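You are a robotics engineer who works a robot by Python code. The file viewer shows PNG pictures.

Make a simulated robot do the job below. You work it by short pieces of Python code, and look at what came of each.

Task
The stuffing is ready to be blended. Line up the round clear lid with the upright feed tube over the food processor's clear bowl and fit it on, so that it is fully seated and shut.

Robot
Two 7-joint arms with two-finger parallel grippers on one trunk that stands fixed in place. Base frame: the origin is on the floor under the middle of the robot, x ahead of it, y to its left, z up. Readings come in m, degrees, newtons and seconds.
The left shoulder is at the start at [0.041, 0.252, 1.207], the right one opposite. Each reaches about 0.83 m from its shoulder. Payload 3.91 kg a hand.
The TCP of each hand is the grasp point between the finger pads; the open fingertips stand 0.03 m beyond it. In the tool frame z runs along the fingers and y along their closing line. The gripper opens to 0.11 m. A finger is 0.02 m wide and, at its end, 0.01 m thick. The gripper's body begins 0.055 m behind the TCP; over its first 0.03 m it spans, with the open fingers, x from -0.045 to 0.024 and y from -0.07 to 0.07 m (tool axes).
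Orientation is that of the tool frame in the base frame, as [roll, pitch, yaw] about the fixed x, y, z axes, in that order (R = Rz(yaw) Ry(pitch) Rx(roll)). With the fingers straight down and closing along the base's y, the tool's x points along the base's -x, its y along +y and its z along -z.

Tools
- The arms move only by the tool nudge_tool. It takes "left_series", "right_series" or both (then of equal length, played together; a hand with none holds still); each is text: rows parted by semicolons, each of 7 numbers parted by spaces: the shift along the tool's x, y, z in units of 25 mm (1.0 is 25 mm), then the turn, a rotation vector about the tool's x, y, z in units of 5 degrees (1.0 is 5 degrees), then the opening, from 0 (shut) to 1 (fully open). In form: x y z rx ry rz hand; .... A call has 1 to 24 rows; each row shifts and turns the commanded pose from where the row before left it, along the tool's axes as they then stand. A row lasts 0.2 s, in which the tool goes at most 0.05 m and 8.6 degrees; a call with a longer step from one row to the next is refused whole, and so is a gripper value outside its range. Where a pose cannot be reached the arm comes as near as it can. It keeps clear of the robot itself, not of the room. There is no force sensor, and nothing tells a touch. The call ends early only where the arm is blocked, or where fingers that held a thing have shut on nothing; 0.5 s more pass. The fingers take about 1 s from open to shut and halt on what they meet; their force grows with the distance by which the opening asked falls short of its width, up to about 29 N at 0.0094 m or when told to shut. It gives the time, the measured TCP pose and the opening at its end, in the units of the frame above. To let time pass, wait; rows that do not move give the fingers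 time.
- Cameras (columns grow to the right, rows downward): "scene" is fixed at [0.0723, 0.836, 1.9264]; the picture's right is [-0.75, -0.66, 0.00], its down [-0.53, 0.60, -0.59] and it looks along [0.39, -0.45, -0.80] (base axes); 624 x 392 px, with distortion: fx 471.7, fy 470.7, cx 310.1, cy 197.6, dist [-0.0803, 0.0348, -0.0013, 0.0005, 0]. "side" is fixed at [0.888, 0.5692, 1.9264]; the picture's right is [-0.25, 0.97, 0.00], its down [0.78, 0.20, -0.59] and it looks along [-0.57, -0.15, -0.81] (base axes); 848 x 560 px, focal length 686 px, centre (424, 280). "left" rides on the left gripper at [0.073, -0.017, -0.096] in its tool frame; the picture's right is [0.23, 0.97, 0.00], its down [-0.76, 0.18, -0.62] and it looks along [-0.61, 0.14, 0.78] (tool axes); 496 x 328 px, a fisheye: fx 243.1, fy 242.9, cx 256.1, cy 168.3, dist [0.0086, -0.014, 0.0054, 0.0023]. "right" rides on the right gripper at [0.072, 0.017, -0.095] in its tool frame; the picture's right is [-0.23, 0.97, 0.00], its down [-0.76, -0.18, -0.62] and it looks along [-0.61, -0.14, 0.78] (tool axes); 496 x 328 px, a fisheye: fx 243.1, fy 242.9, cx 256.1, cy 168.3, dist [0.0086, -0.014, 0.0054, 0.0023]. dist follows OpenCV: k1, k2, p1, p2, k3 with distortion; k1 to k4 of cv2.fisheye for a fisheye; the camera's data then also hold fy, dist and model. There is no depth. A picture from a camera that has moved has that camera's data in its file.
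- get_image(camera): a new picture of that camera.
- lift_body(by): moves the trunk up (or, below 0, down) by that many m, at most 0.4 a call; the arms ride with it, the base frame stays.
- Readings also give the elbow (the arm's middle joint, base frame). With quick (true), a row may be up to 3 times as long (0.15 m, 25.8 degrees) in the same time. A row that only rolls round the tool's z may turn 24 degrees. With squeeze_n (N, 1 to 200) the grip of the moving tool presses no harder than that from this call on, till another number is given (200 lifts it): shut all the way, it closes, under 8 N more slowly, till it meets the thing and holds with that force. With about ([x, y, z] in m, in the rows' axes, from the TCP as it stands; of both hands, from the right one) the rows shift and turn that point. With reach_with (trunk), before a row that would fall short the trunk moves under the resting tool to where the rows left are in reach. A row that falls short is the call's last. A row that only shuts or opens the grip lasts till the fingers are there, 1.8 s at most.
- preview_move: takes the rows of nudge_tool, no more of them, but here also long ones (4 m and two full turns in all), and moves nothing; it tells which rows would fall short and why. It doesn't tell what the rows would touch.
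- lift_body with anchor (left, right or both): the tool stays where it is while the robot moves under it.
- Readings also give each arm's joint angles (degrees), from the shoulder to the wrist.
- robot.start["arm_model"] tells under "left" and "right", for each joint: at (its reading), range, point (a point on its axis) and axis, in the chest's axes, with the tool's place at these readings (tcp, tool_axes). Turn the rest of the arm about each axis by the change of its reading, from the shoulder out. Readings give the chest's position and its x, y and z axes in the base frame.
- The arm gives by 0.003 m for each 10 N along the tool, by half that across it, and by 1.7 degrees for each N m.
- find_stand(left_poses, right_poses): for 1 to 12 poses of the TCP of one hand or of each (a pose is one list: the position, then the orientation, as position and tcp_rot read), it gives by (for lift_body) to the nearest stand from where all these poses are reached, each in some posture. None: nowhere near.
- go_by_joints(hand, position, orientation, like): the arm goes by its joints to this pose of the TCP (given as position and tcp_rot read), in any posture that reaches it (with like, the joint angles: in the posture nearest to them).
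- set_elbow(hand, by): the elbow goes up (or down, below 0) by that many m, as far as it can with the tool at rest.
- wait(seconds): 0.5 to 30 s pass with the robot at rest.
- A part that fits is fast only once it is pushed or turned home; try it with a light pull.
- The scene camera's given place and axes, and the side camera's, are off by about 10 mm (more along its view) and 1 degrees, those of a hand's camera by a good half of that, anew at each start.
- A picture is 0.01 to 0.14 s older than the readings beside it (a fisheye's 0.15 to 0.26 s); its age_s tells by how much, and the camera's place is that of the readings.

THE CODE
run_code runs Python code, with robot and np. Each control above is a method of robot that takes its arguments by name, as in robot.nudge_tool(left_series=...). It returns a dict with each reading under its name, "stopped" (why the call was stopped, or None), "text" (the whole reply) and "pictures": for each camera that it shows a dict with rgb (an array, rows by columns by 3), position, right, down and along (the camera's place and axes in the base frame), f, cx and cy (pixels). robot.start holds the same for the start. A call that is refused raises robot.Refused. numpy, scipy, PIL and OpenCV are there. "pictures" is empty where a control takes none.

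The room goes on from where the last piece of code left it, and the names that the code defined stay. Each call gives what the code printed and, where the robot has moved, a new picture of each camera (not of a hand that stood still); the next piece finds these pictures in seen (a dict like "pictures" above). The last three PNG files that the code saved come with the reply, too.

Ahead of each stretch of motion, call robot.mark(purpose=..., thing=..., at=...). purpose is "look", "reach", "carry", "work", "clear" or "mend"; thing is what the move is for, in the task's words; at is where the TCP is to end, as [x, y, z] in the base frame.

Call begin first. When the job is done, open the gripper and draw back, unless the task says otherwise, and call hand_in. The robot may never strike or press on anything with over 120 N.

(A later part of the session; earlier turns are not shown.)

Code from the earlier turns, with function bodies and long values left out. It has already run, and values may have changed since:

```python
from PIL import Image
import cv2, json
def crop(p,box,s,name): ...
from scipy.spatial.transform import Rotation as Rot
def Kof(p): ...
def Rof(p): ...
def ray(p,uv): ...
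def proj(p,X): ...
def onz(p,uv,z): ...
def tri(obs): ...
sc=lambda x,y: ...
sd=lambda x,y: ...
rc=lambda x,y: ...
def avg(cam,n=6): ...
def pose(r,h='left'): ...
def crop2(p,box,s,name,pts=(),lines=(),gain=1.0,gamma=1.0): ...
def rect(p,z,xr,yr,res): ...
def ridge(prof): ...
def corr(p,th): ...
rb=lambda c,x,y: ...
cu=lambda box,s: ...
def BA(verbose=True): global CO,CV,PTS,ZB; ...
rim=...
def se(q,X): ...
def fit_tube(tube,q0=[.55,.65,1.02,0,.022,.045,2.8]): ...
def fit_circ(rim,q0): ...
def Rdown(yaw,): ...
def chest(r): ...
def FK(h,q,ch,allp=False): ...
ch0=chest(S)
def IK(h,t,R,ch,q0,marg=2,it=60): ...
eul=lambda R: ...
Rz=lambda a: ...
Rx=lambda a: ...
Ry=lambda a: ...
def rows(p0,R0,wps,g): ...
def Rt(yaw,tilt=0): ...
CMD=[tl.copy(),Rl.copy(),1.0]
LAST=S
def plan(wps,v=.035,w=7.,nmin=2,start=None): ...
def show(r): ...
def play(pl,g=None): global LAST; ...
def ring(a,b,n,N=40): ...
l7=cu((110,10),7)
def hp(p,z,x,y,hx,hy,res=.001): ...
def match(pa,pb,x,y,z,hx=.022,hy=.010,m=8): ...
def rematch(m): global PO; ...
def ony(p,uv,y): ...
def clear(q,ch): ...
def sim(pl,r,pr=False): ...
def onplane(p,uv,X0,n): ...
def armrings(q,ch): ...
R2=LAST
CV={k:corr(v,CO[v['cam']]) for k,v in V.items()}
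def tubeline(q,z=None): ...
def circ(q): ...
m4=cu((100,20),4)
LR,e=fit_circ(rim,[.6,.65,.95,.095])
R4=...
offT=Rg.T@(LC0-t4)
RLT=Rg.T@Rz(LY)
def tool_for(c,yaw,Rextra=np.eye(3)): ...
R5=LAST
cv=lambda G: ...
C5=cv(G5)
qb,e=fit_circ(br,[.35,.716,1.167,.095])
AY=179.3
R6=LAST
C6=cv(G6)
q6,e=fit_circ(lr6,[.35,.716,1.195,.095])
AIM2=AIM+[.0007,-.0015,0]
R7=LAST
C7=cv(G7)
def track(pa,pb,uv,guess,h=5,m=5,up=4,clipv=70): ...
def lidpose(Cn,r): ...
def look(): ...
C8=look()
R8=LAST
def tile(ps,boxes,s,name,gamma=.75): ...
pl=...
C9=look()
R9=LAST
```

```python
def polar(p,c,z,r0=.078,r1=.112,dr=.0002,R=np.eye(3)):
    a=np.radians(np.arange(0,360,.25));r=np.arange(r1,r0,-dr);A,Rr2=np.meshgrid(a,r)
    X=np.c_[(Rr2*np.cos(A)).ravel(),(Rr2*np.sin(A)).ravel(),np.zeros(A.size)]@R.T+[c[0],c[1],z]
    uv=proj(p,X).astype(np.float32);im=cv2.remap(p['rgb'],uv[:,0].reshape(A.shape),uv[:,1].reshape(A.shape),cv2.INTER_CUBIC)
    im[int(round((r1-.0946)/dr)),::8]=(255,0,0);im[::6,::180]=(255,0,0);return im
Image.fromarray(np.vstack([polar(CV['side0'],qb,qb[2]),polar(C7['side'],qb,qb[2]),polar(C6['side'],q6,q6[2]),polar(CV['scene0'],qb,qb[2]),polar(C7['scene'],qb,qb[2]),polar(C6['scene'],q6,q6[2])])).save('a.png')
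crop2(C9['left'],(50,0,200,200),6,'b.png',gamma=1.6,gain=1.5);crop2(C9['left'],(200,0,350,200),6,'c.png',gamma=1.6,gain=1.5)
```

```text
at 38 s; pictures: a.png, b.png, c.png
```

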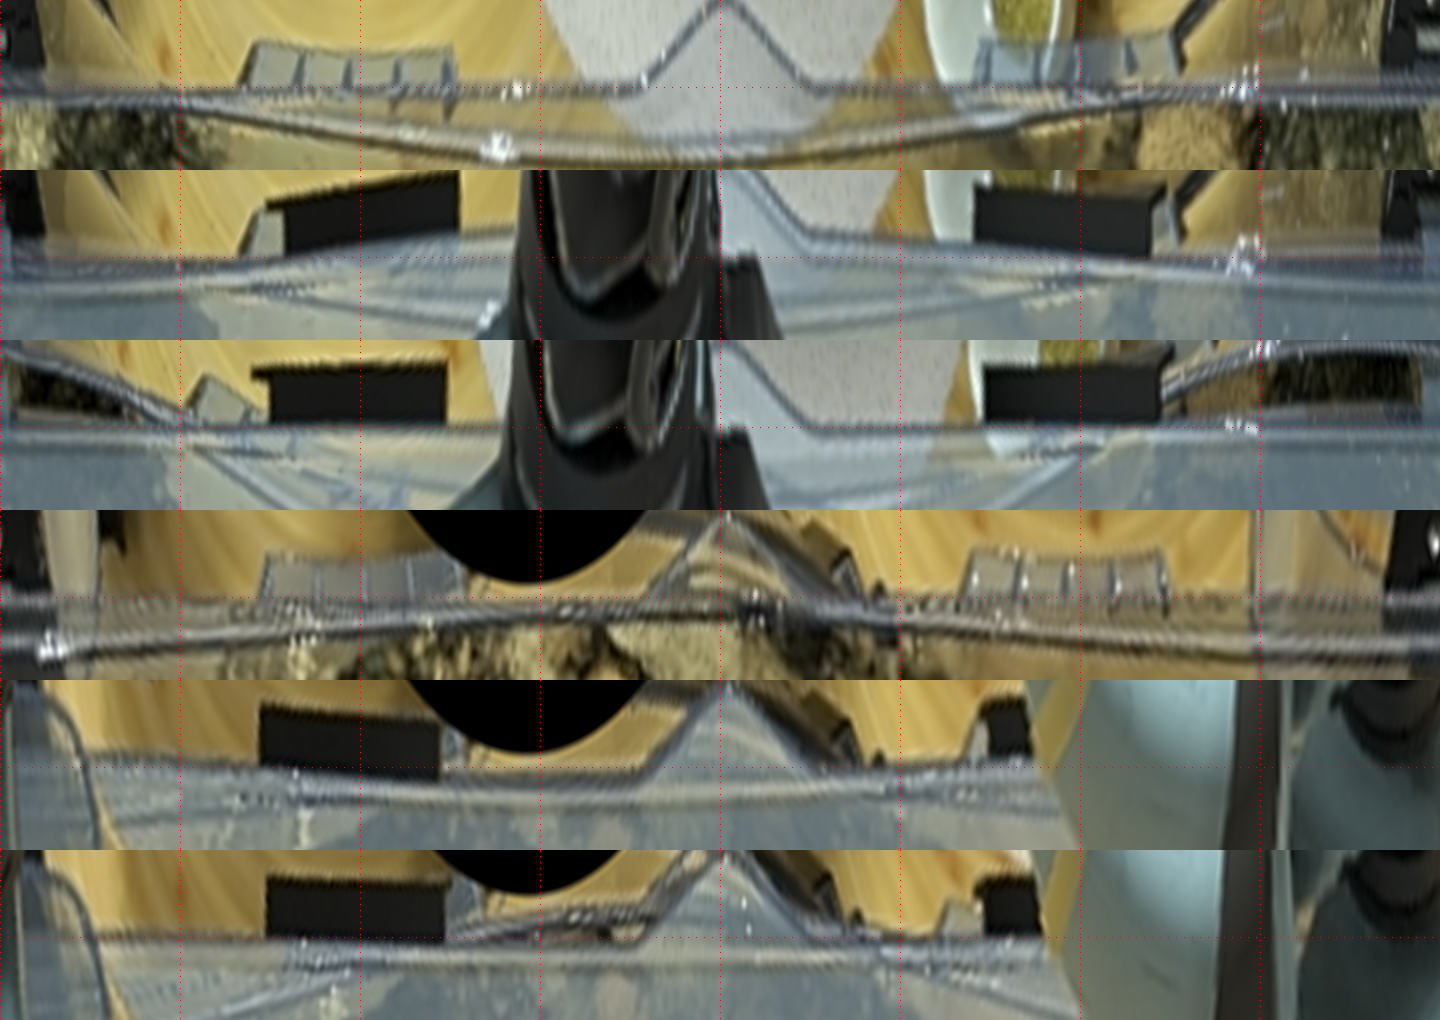

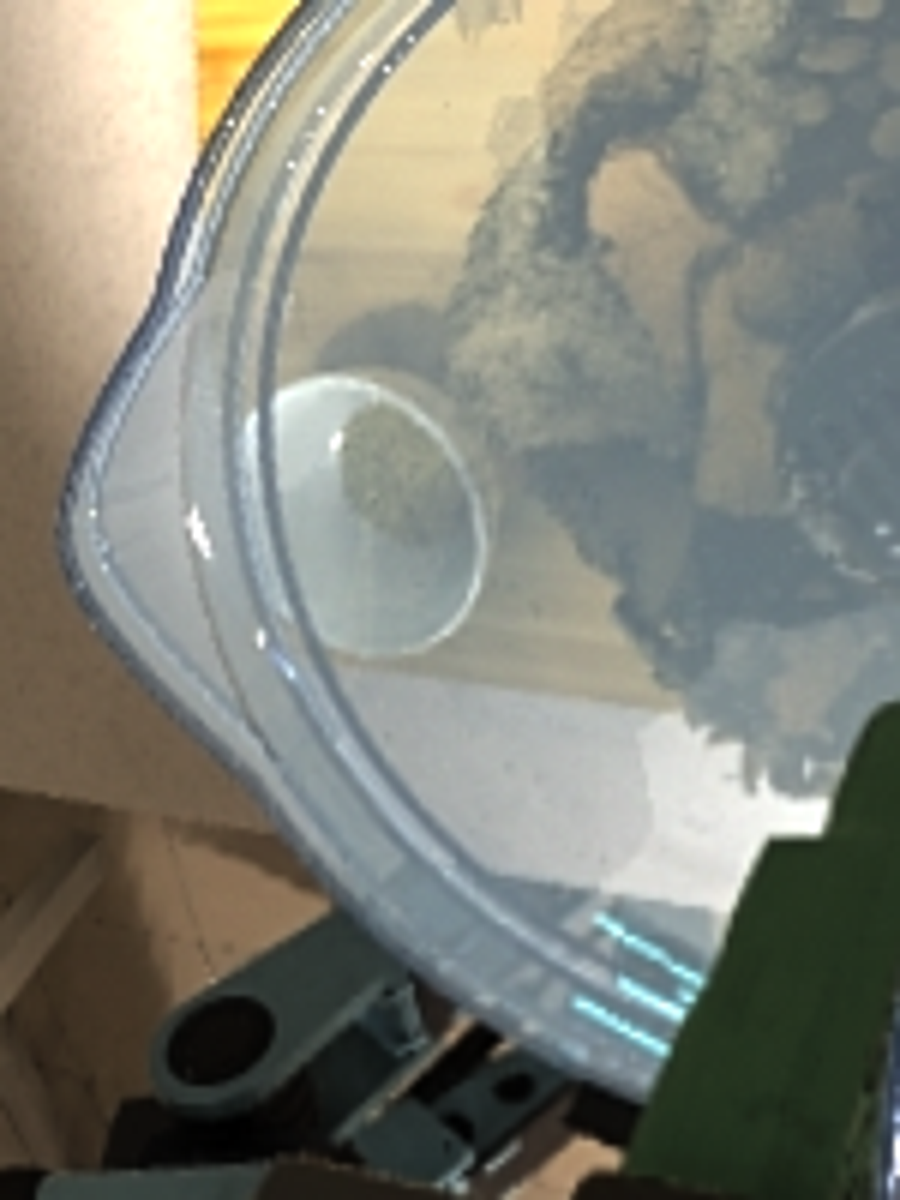

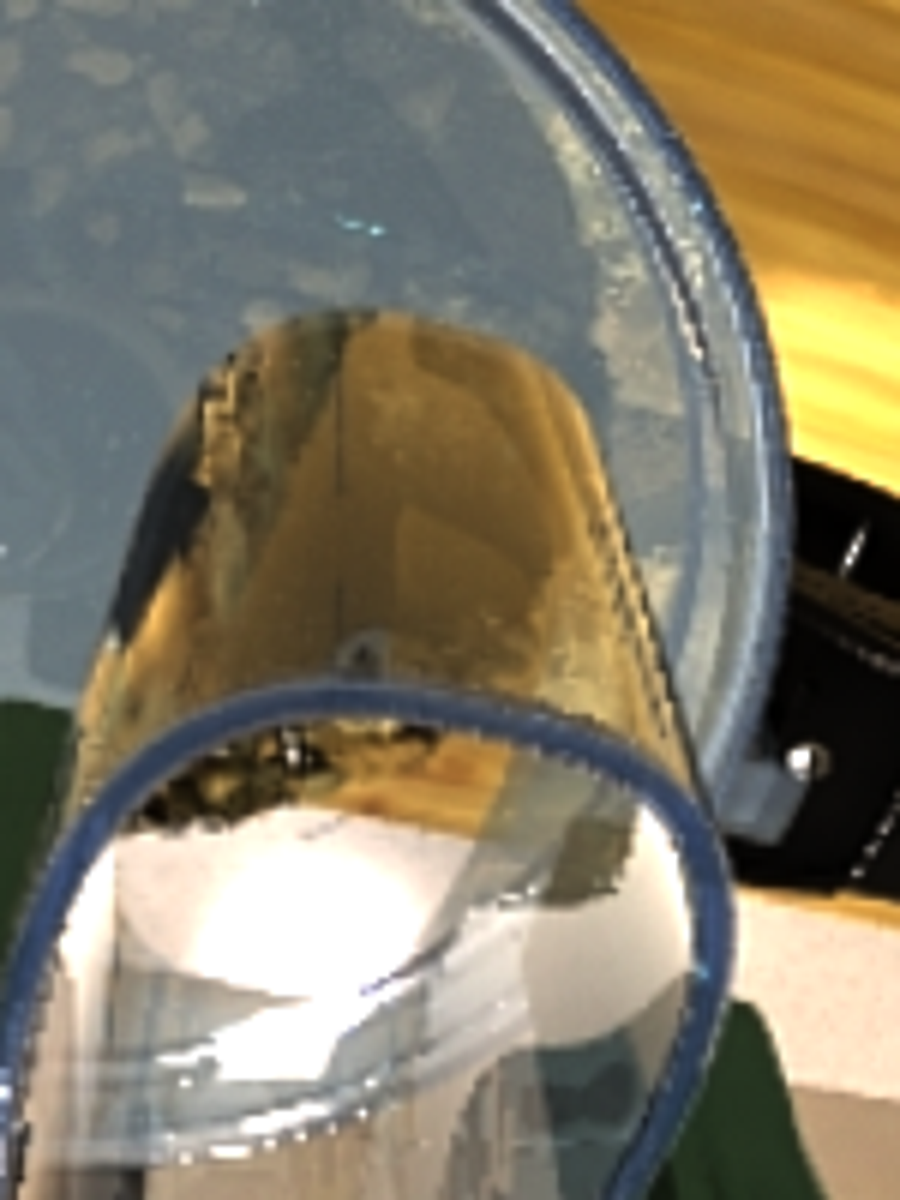

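```python
FE={'screw':('side',(625,412)),'dial':('side',(545,372)),'button':('side',(543,401)),'panel foot':('side',(546,419)),'base foot':('side',(570,453)),'locktab':('side',(570,402)),'handle end':('side',(617,468)),'base right':('side',(668,425)),'sc panel':('scene',(284,343)),'sc base':('scene',(281,380))}
def moved(Cn):
    print({n:(track(CV[c+'0'],Cn[c],u,u,h=5,m=4,up=8,clipv=255)[0]-u).round(2).tolist() for n,(c,u) in FE.items()})
for Cn in(C6,C7,C8,C9):moved(Cn)
```

```text
{'screw': [0.0, 0.0], 'dial': [-0.12, 0.25], 'button': [0.0, 0.25], 'panel foot': [0.0, 0.0], 'base foot': [0.0, 0.0], 'locktab': [0.75, 1.12], 'handle end': [0.0, 0.0], 'base right': [0.0, 0.12], 'sc panel': [0.0, 0.12], 'sc base': [0.12, 0.0]}
{'screw': [0.0, 0.12], 'dial': [-0.12, 0.25], 'button': [0.0, 0.0], 'panel foot': [0.12, 0.0], 'base foot': [0.0, 0.0], 'locktab': [1.0, 1.12], 'handle end': [0.25, 0.0], 'base right': [0.0, 0.12], 'sc panel': [0.0, 0.12], 'sc base': [0.12, 0.12]}
{'screw': [0.5, 0.25], 'dial': [-0.12, 0.25], 'button': [0.0, 0.12], 'panel foot': [0.12, 0.0], 'base foot': [0.0, 0.0], 'locktab': [1.12, 1.12], 'handle end': [1.12, 0.25], 'base right': [0.12, 0.12], 'sc panel': [0.0, 0.0], 'sc base': [0.12, 0.0]}
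{'screw': [1.25, 0.5], 'dial': [-0.12, 0.38], 'button': [0.0, 0.25], 'panel foot': [0.12, 0.0], 'base foot': [0.0, 0.0], 'locktab': [1.0, 0.75], 'handle end': [2.12, 0.88], 'base right': [0.12, 0.25], 'sc panel': [-0.12, 0.0], 'sc base': [0.12, 0.0]}
at 38 s; pictures: none, as the robot has not moved
```

```python
def load(r):
    t,R=pose(r);tf,Rf=FK('left',r['left_joint angles'],chest(r));print(((t-tf)*1e3).round(1),np.degrees(Rot.from_matrix(R@Rf.T).as_rotvec()).round(2))
for r in(R2,R4,R5,R6,R7,R8,R9):load(r)
sk={'left2':[m4(*u) for u in[(150,12),(118,90),(105,180),(115,270),(150,355),(205,425),(340,495),(430,510),(745,10),(782,75),(803,160),(805,240)]],
'left1':[l7(*u) for u in[(187,430),(182,520),(200,620),(245,710),(310,790),(240,300),(310,232),(620,888),(700,870),(900,435),(920,540),(912,640),(880,720)]]}
print('skirt',fit_circ(sk,[.59,.65,.935,.09]));print('rim',fit_circ({k:rim[k] for k in('left1','left2')},LR))
crop2(C5['side'],(440,365,540,495),9,'a.png',gamma=.8)
crop2(C9['side'],(595,375,660,425),18,'b.png',gamma=.6)
crop2(C6['side'],(595,365,660,425),18,'c.png',gamma=.6)
```

```text
[ 1.4 -0.8  1.2] [0.07 0.02 0.05]
[ 0.7 -0.3  1.1] [-0.01  0.08  0.03]
[ 1.3 -1.5  0.5] [ 0.15 -0.   -0.15]
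[ 1.6 -1.  -0.2] [ 0.06  0.06 -0.15]
[-0.2 -1.2  0. ] [-0.02 -0.04 -0.  ]
[0.  0.9 0.9] [ 0.06 -0.09 -0.15]
[-1.2 -0.2 -0.7] [-0.12 -0.01 -0.15]
skirt (array([0.5891, 0.6531, 0.9354, 0.0893]), np.float64(0.0018657357789520956))
rim (array([0.5884, 0.6513, 0.9487, 0.0927]), np.float64(0.0005773446524790235))
at 38 s; pictures: a.png, b.png, c.png
```

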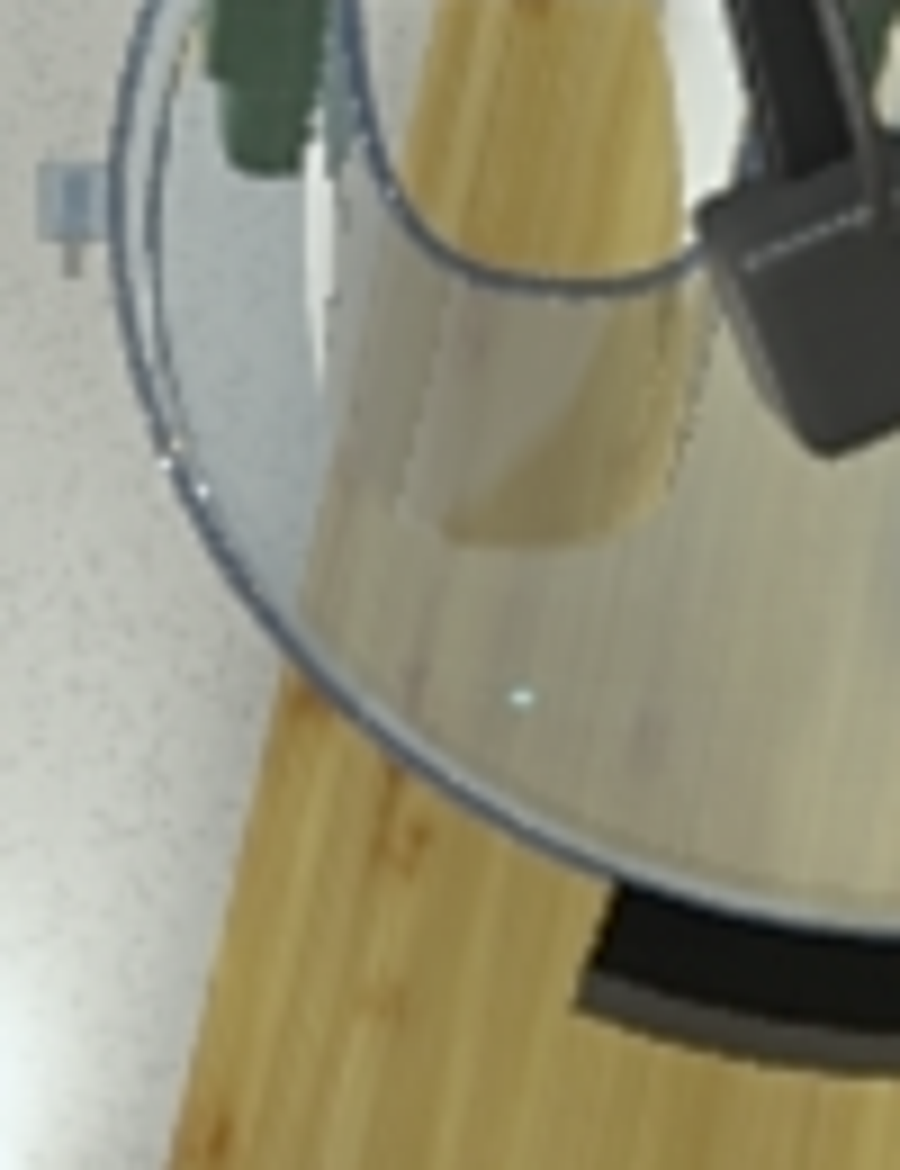

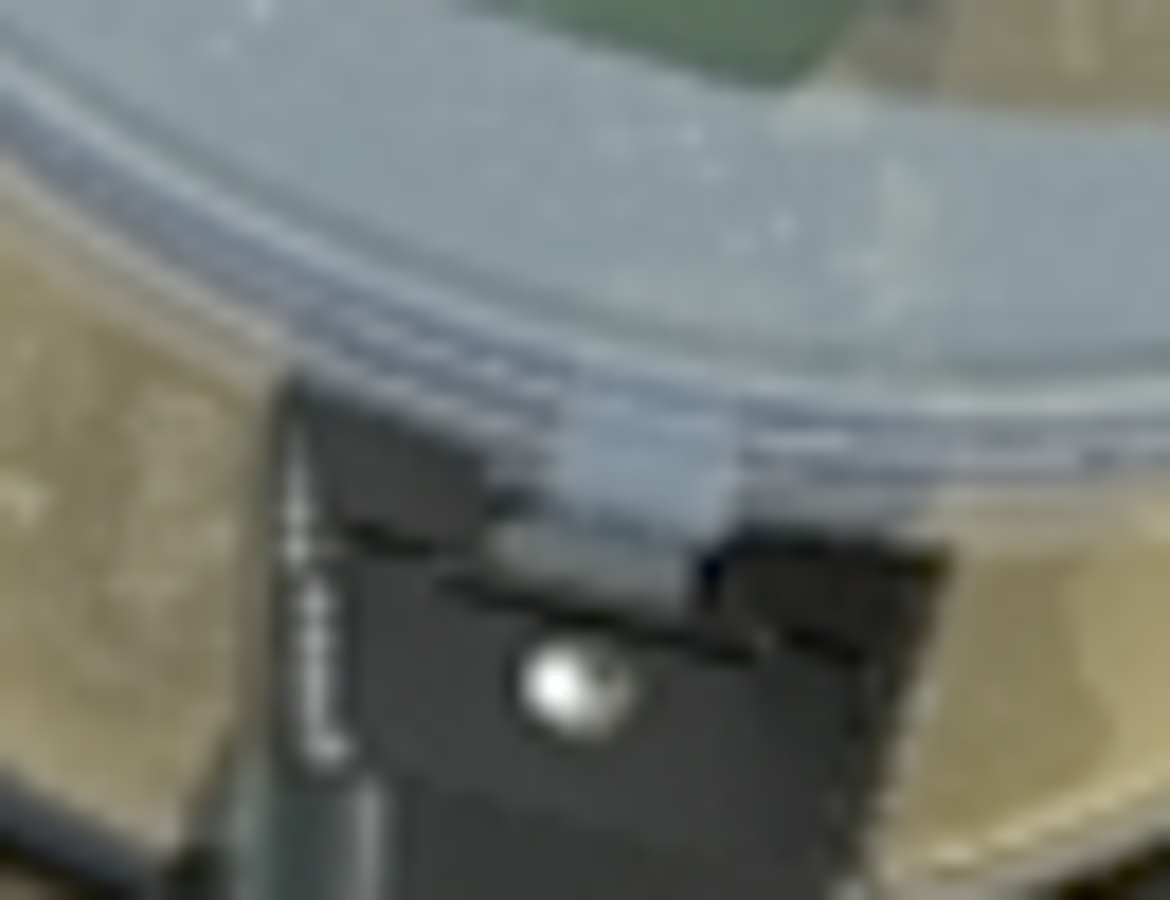

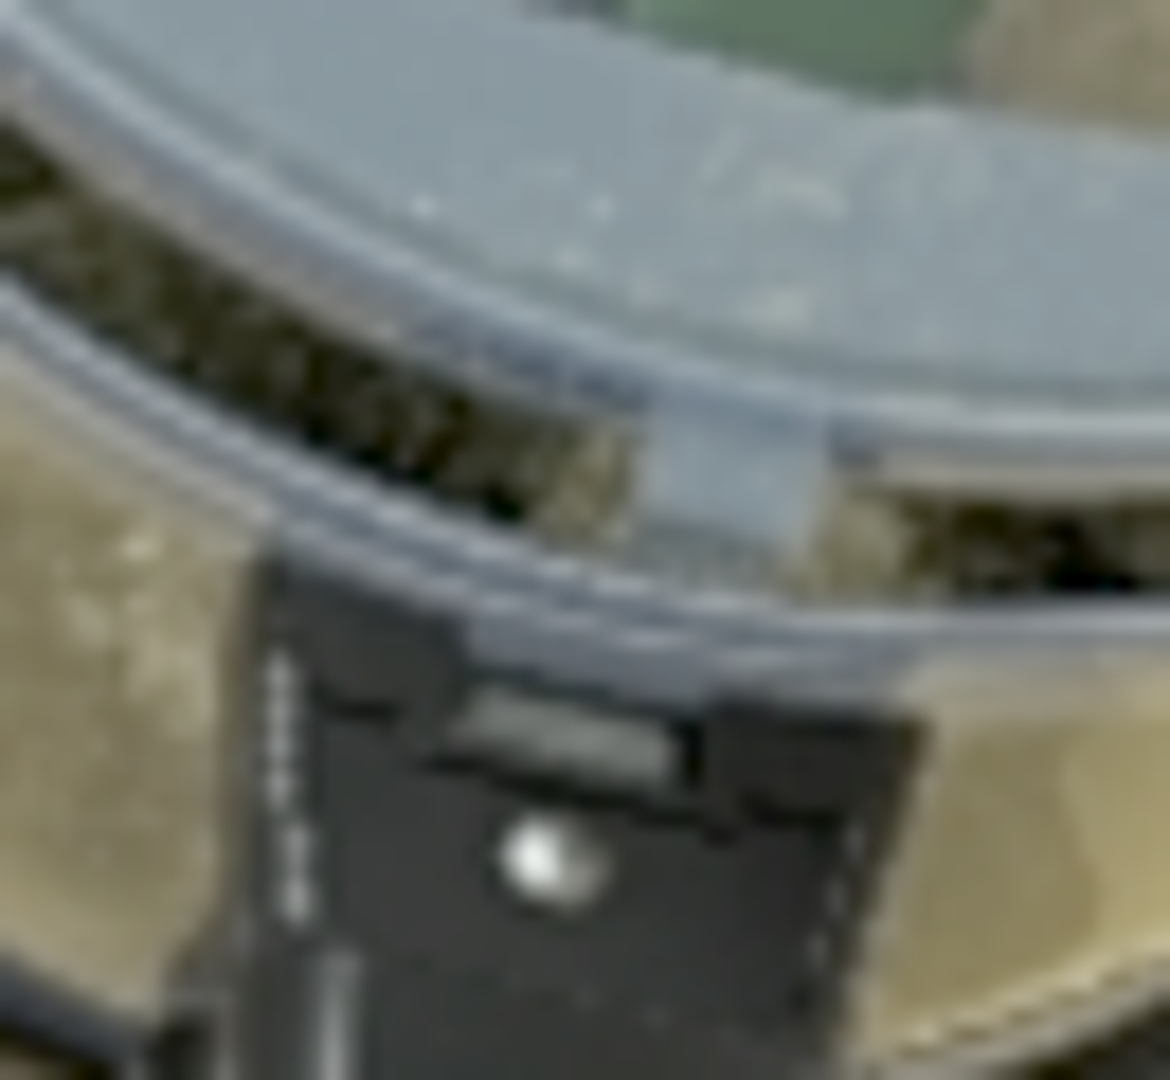

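```python
robot.mark(purpose='work',thing='light pull on the clear lid to check that it holds',at=[.3945,.7115,1.223])
NEU=np.array([.3945,.7116,1.2183]);RN=Rt(89.0,5.6)
play([(NEU+[0,0,d],RN) for d in(-.001,.002,.005)])
C10=look();R10=LAST;moved(C10)
```

```text
{'stopped': None, 'time': 40.4, 'left_position': [0.395, 0.7122, 1.2236], 'left_tcp_rot': [180.0, 5.3, 88.8], 'left_gripper_width': 0.0519, 'left_joint angles': [-14.8, 127.0, 1.8, 35.3, -39.5, 99.5, 49.1], 'left_elbow': [0.1749, 0.5183, 1.3606], "left joints allow a turn about the tool's z of": [220.0, -130.0], 'chest position': [0.0221, 0.0007, 1.2135]}
err mm [0.5 0.6 0.3] deg [ 0.3  -0.01 -0.2 ]
[0.3504 0.7132 1.1776] [0.3, -0.2, 178.98]
lid [0.35   0.7171 1.177 ] [ 1.2  -0.08  0.05] rms 0.07 [0.99, 0.92, 0.97, 0.98, 0.98, 0.98, 0.98]
{'screw': [1.12, 0.38], 'dial': [-0.12, 0.25], 'button': [0.0, 0.12], 'panel foot': [0.12, 0.0], 'base foot': [0.0, 0.0], 'locktab': [1.25, 1.0], 'handle end': [1.88, 0.62], 'base right': [0.12, 0.25], 'sc panel': [0.0, 0.12], 'sc base': [0.12, 0.0]}
at 44 s; pictures: scene, left, side, a.png, b.png, c.png
```

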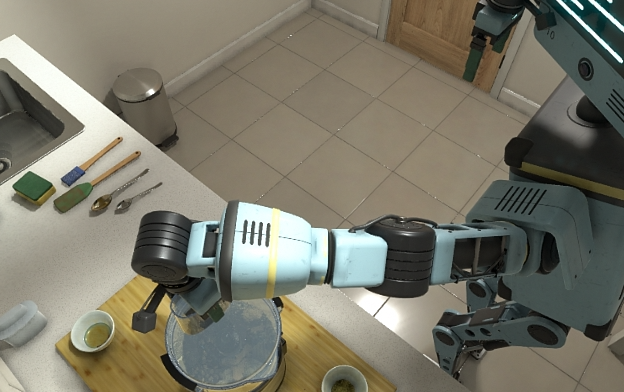

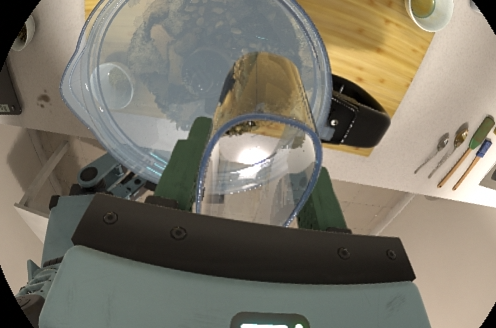

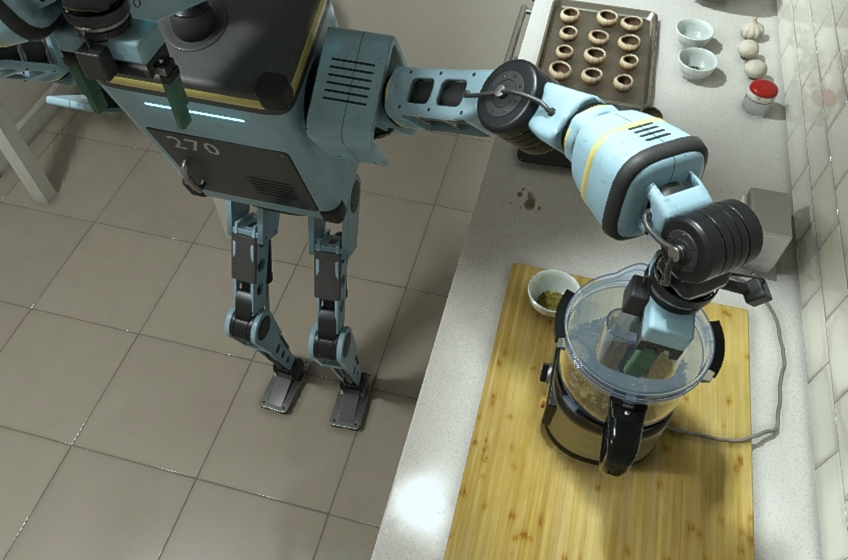

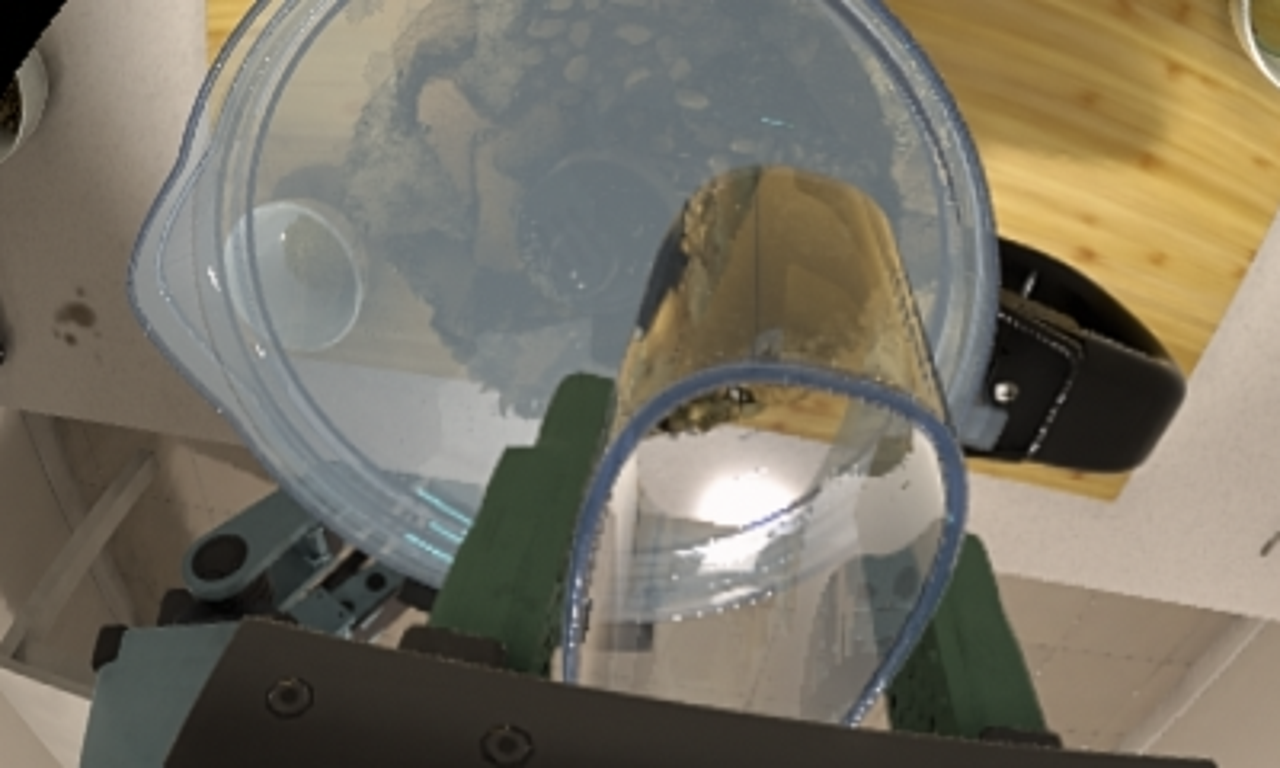

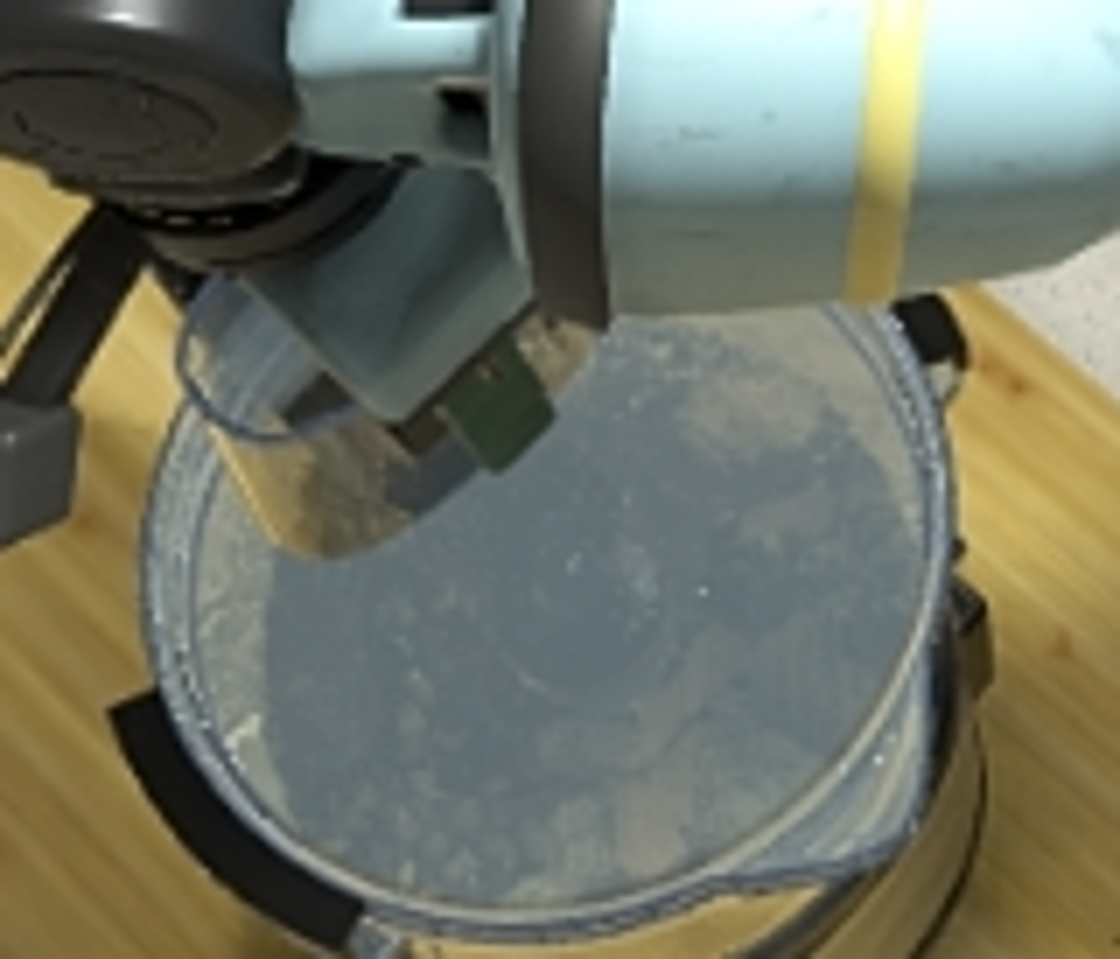

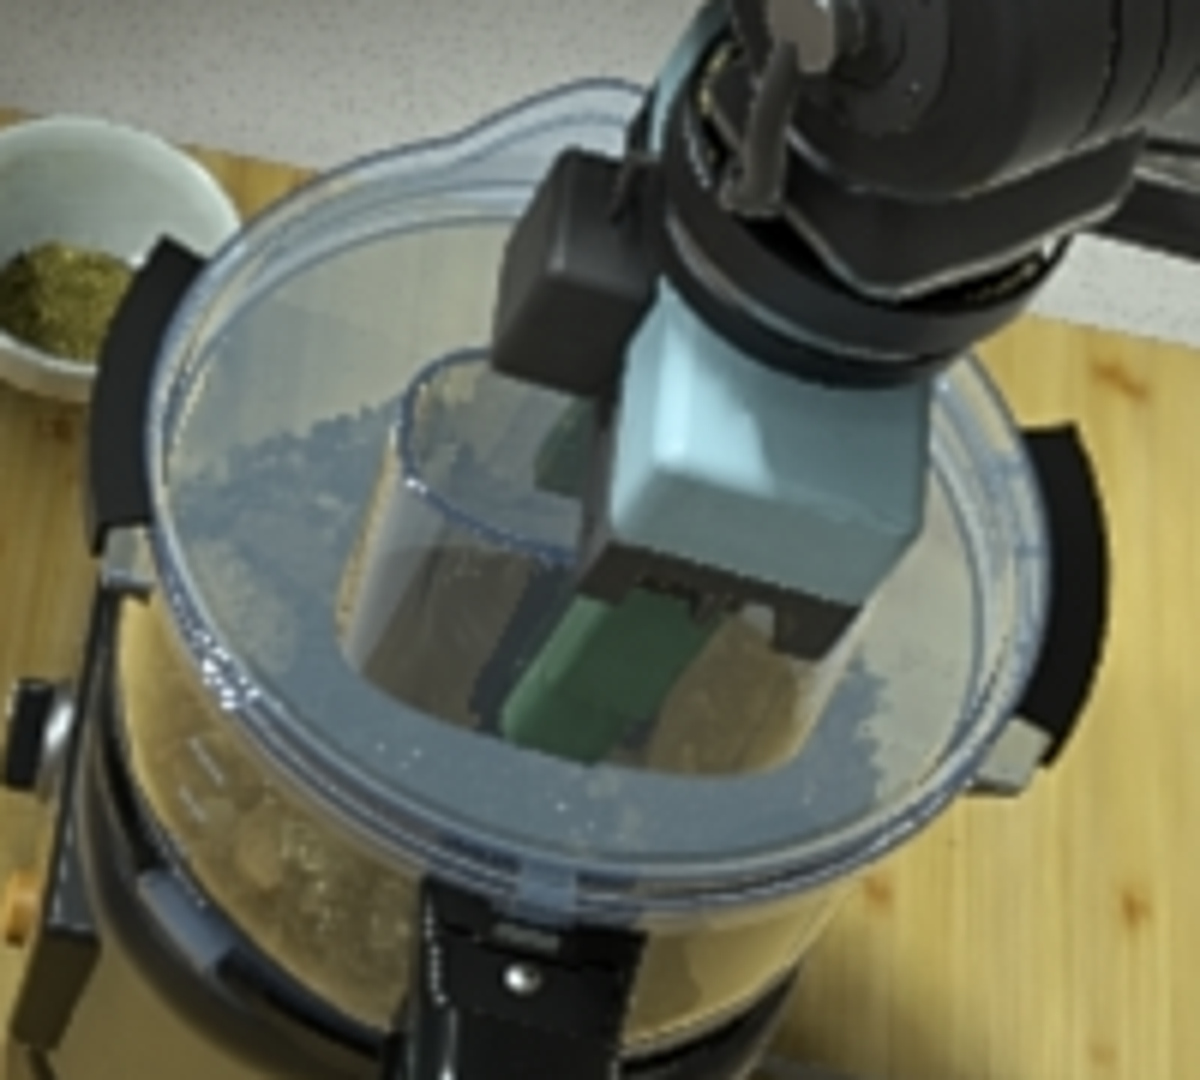

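```python
# lid in the commanded tool frame, from the fixed cameras, unloaded
lp=lidpose(C10,R10);RL10=Rot.from_rotvec([lp[3],0,lp[5]]).as_matrix()
offC=CMD[1].T@(lp[:3]-CMD[0]);RLC=CMD[1].T@RL10
def tf(c,rx=0,ry=0,rz=0):
    R=Rot.from_rotvec(np.radians([rx,ry,rz])).as_matrix()@RLC.T;return np.array(c)-R@offC,R
robot.mark(purpose='work',thing='lift the clear lid clear, level it and press it home again',at=[.396,.713,1.214])
TG=[.3514,.7169]
pl=[tf([.351,.717,1.184],.6,0,.3),tf([*TG,1.188],-.2,0,.6)]+[tf([*TG,z],-.2,0,.6) for z in(1.184,1.179,1.175,1.172,1.170)]
play(pl)
C11=look();R11=LAST;moved(C11)
```

```text
lid [0.35   0.7171 1.177 ] [ 1.2  -0.08  0.05] rms 0.07 [0.99, 0.92, 0.97, 0.98, 0.98, 0.98, 0.98]
{'stopped': None, 'time': 46.9, 'left_position': [0.3954, 0.7102, 1.224], 'left_tcp_rot': [-179.6, 7.6, 89.9], 'left_gripper_width': 0.0516, 'left_joint angles': [-19.4, 127.1, 3.6, 29.4, -36.8, 103.1, 47.8], 'left_elbow': [0.1878, 0.5147, 1.3498], "left joints allow a turn about the tool's z of": [220.0, -130.0], 'chest position': [0.0219, -0.0007, 1.2139]}
err mm [-0.5 -2.8  7.6] deg [-0.6   0.42  0.29]
[0.3504 0.7085 1.1783] [2.6, -0.6, -179.98]
lid [0.349  0.7131 1.1775] [-1.74  0.88  0.74] rms 0.16 [0.99, 0.93, 0.99, 0.98, 0.98, 0.96, 0.98]
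{'screw': [0.25, 0.12], 'dial': [-0.12, 0.12], 'button': [0.0, 0.12], 'panel foot': [0.0, 0.0], 'base foot': [0.0, 0.0], 'locktab': [1.0, 1.0], 'handle end': [0.88, 0.25], 'base right': [-0.12, 0.0], 'sc panel': [0.38, 0.25], 'sc base': [0.12, 0.0]}
at 51 s; pictures: scene, side, a.png, b.png, c.png
```

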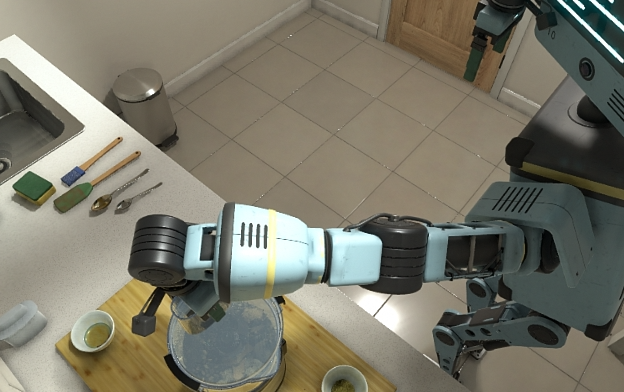

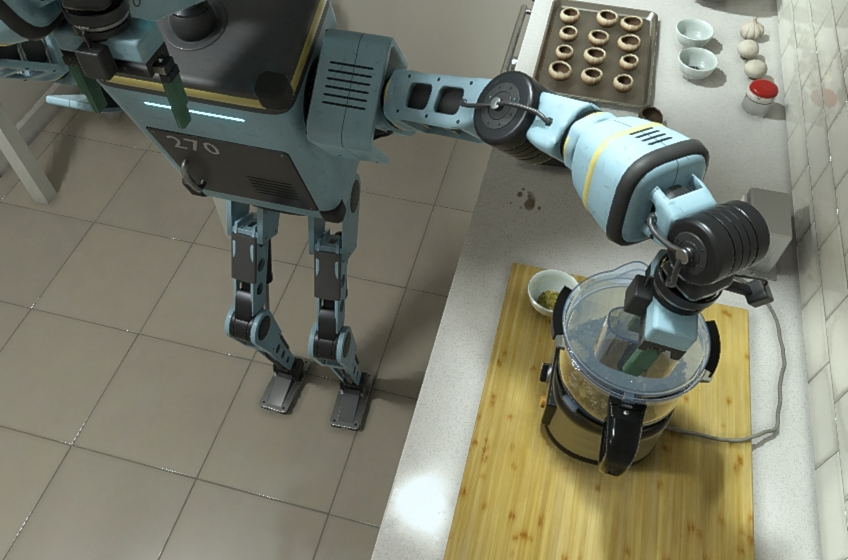

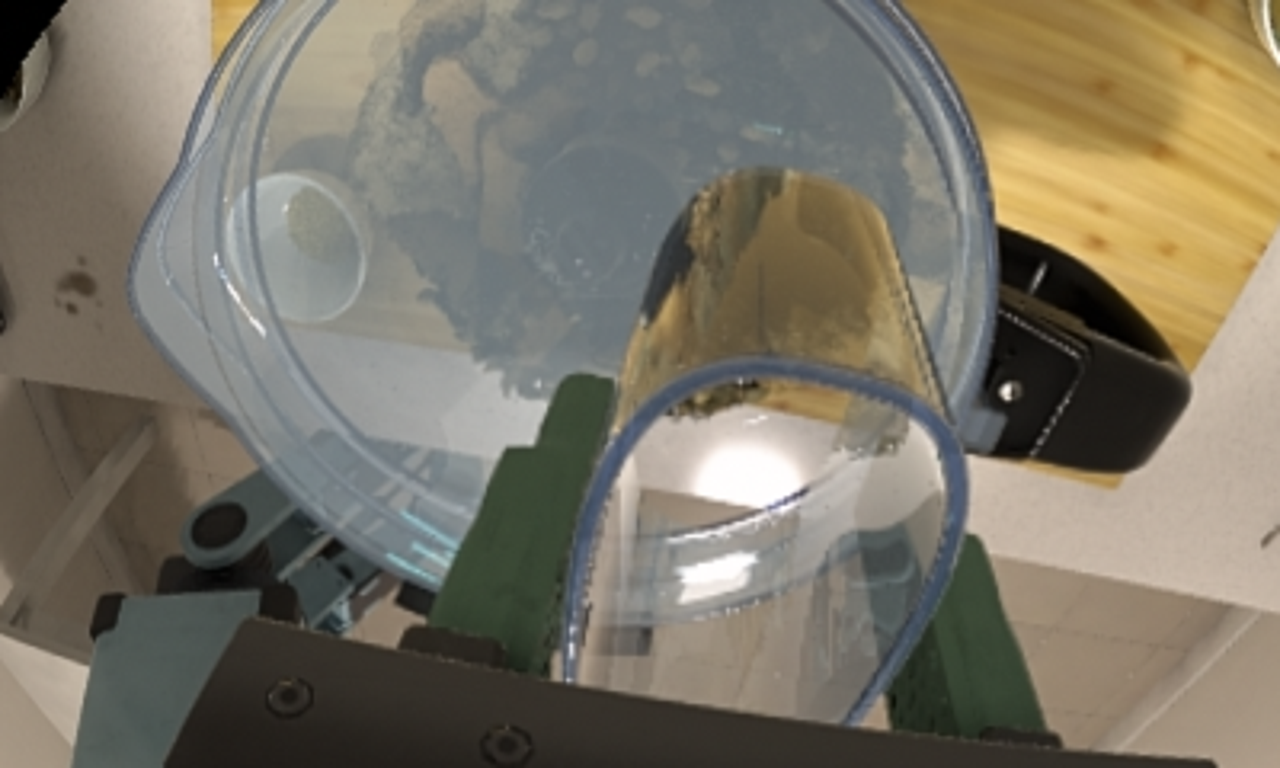

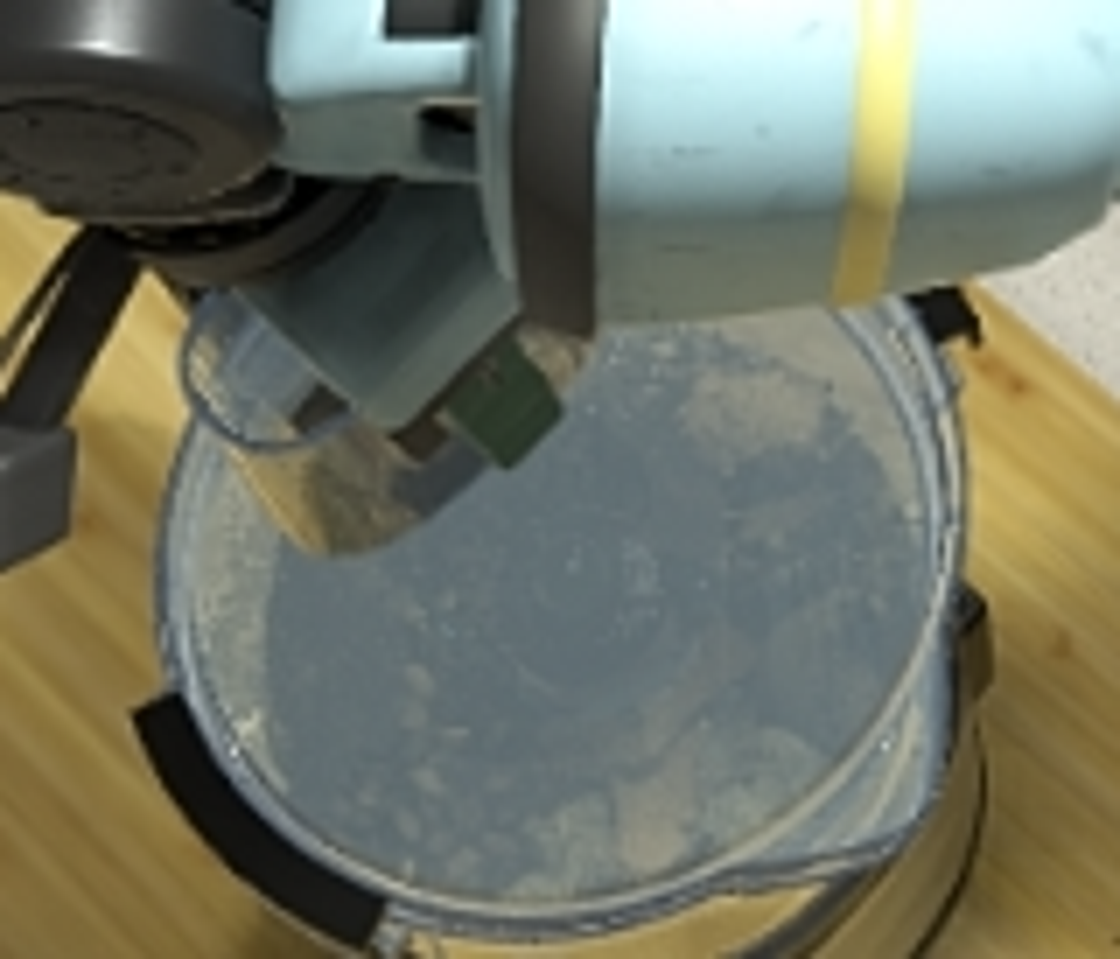

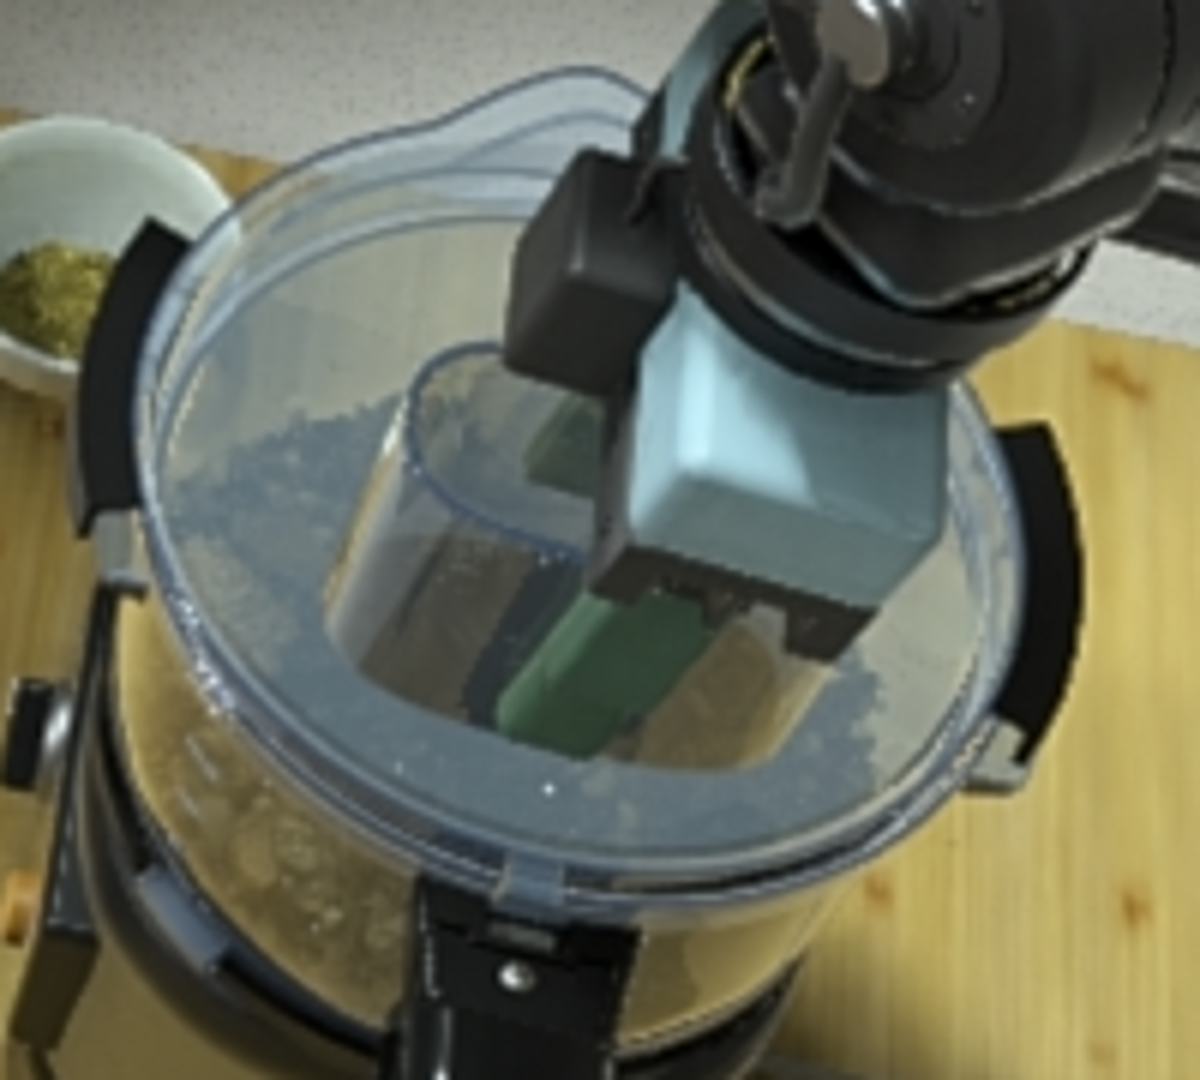

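```python
robot.mark(purpose='mend',thing='centre the clear lid so its clips pass the ledges',at=[.396,.715,1.219])
pl=[tf([.3517,.7175,1.177],-.2,0,.4),tf([.3519,.7188,1.1795],-.2,0,.3),tf([.3519,.7196,1.1795],-.2,0,.3),tf([.3519,.7196,1.177],-.2,0,.3),tf([.3519,.7196,1.1745],-.2,0,.3),tf([.3519,.7196,1.1725],-.2,0,.3)]
play(pl)
C12=look();R12=LAST;moved(C12)
```

```text
{'stopped': None, 'time': 53.1, 'left_position': [0.3953, 0.7165, 1.2189], 'left_tcp_rot': [-179.9, 7.0, 89.4], 'left_gripper_width': 0.0516, 'left_joint angles': [-20.1, 127.0, 3.7, 29.0, -36.9, 102.3, 46.9], 'left_elbow': [0.1893, 0.5186, 1.3431], "left joints allow a turn about the tool's z of": [220.0, -130.0], 'chest position': [0.0215, 0.0002, 1.2128]}
err mm [-1.1  1.  -0. ] deg [0.   0.12 0.13]
[0.3505 0.7157 1.1729] [2.0, -0.3, 179.56]
lid [0.3511 0.7178 1.1732] [-1.43  0.35  0.41] rms 0.17 [0.99, 0.94, 0.99, 0.98, 0.98, 0.98, 0.91]
{'screw': [0.5, 0.25], 'dial': [-0.12, 0.25], 'button': [0.0, 0.25], 'panel foot': [0.0, 0.12], 'base foot': [0.0, 0.0], 'locktab': [1.25, 1.25], 'handle end': [1.12, 0.38], 'base right': [0.0, 0.25], 'sc panel': [0.0, 0.12], 'sc base': [0.12, 0.12]}
at 57 s; pictures: scene, left, side, a.png, b.png, c.png
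```

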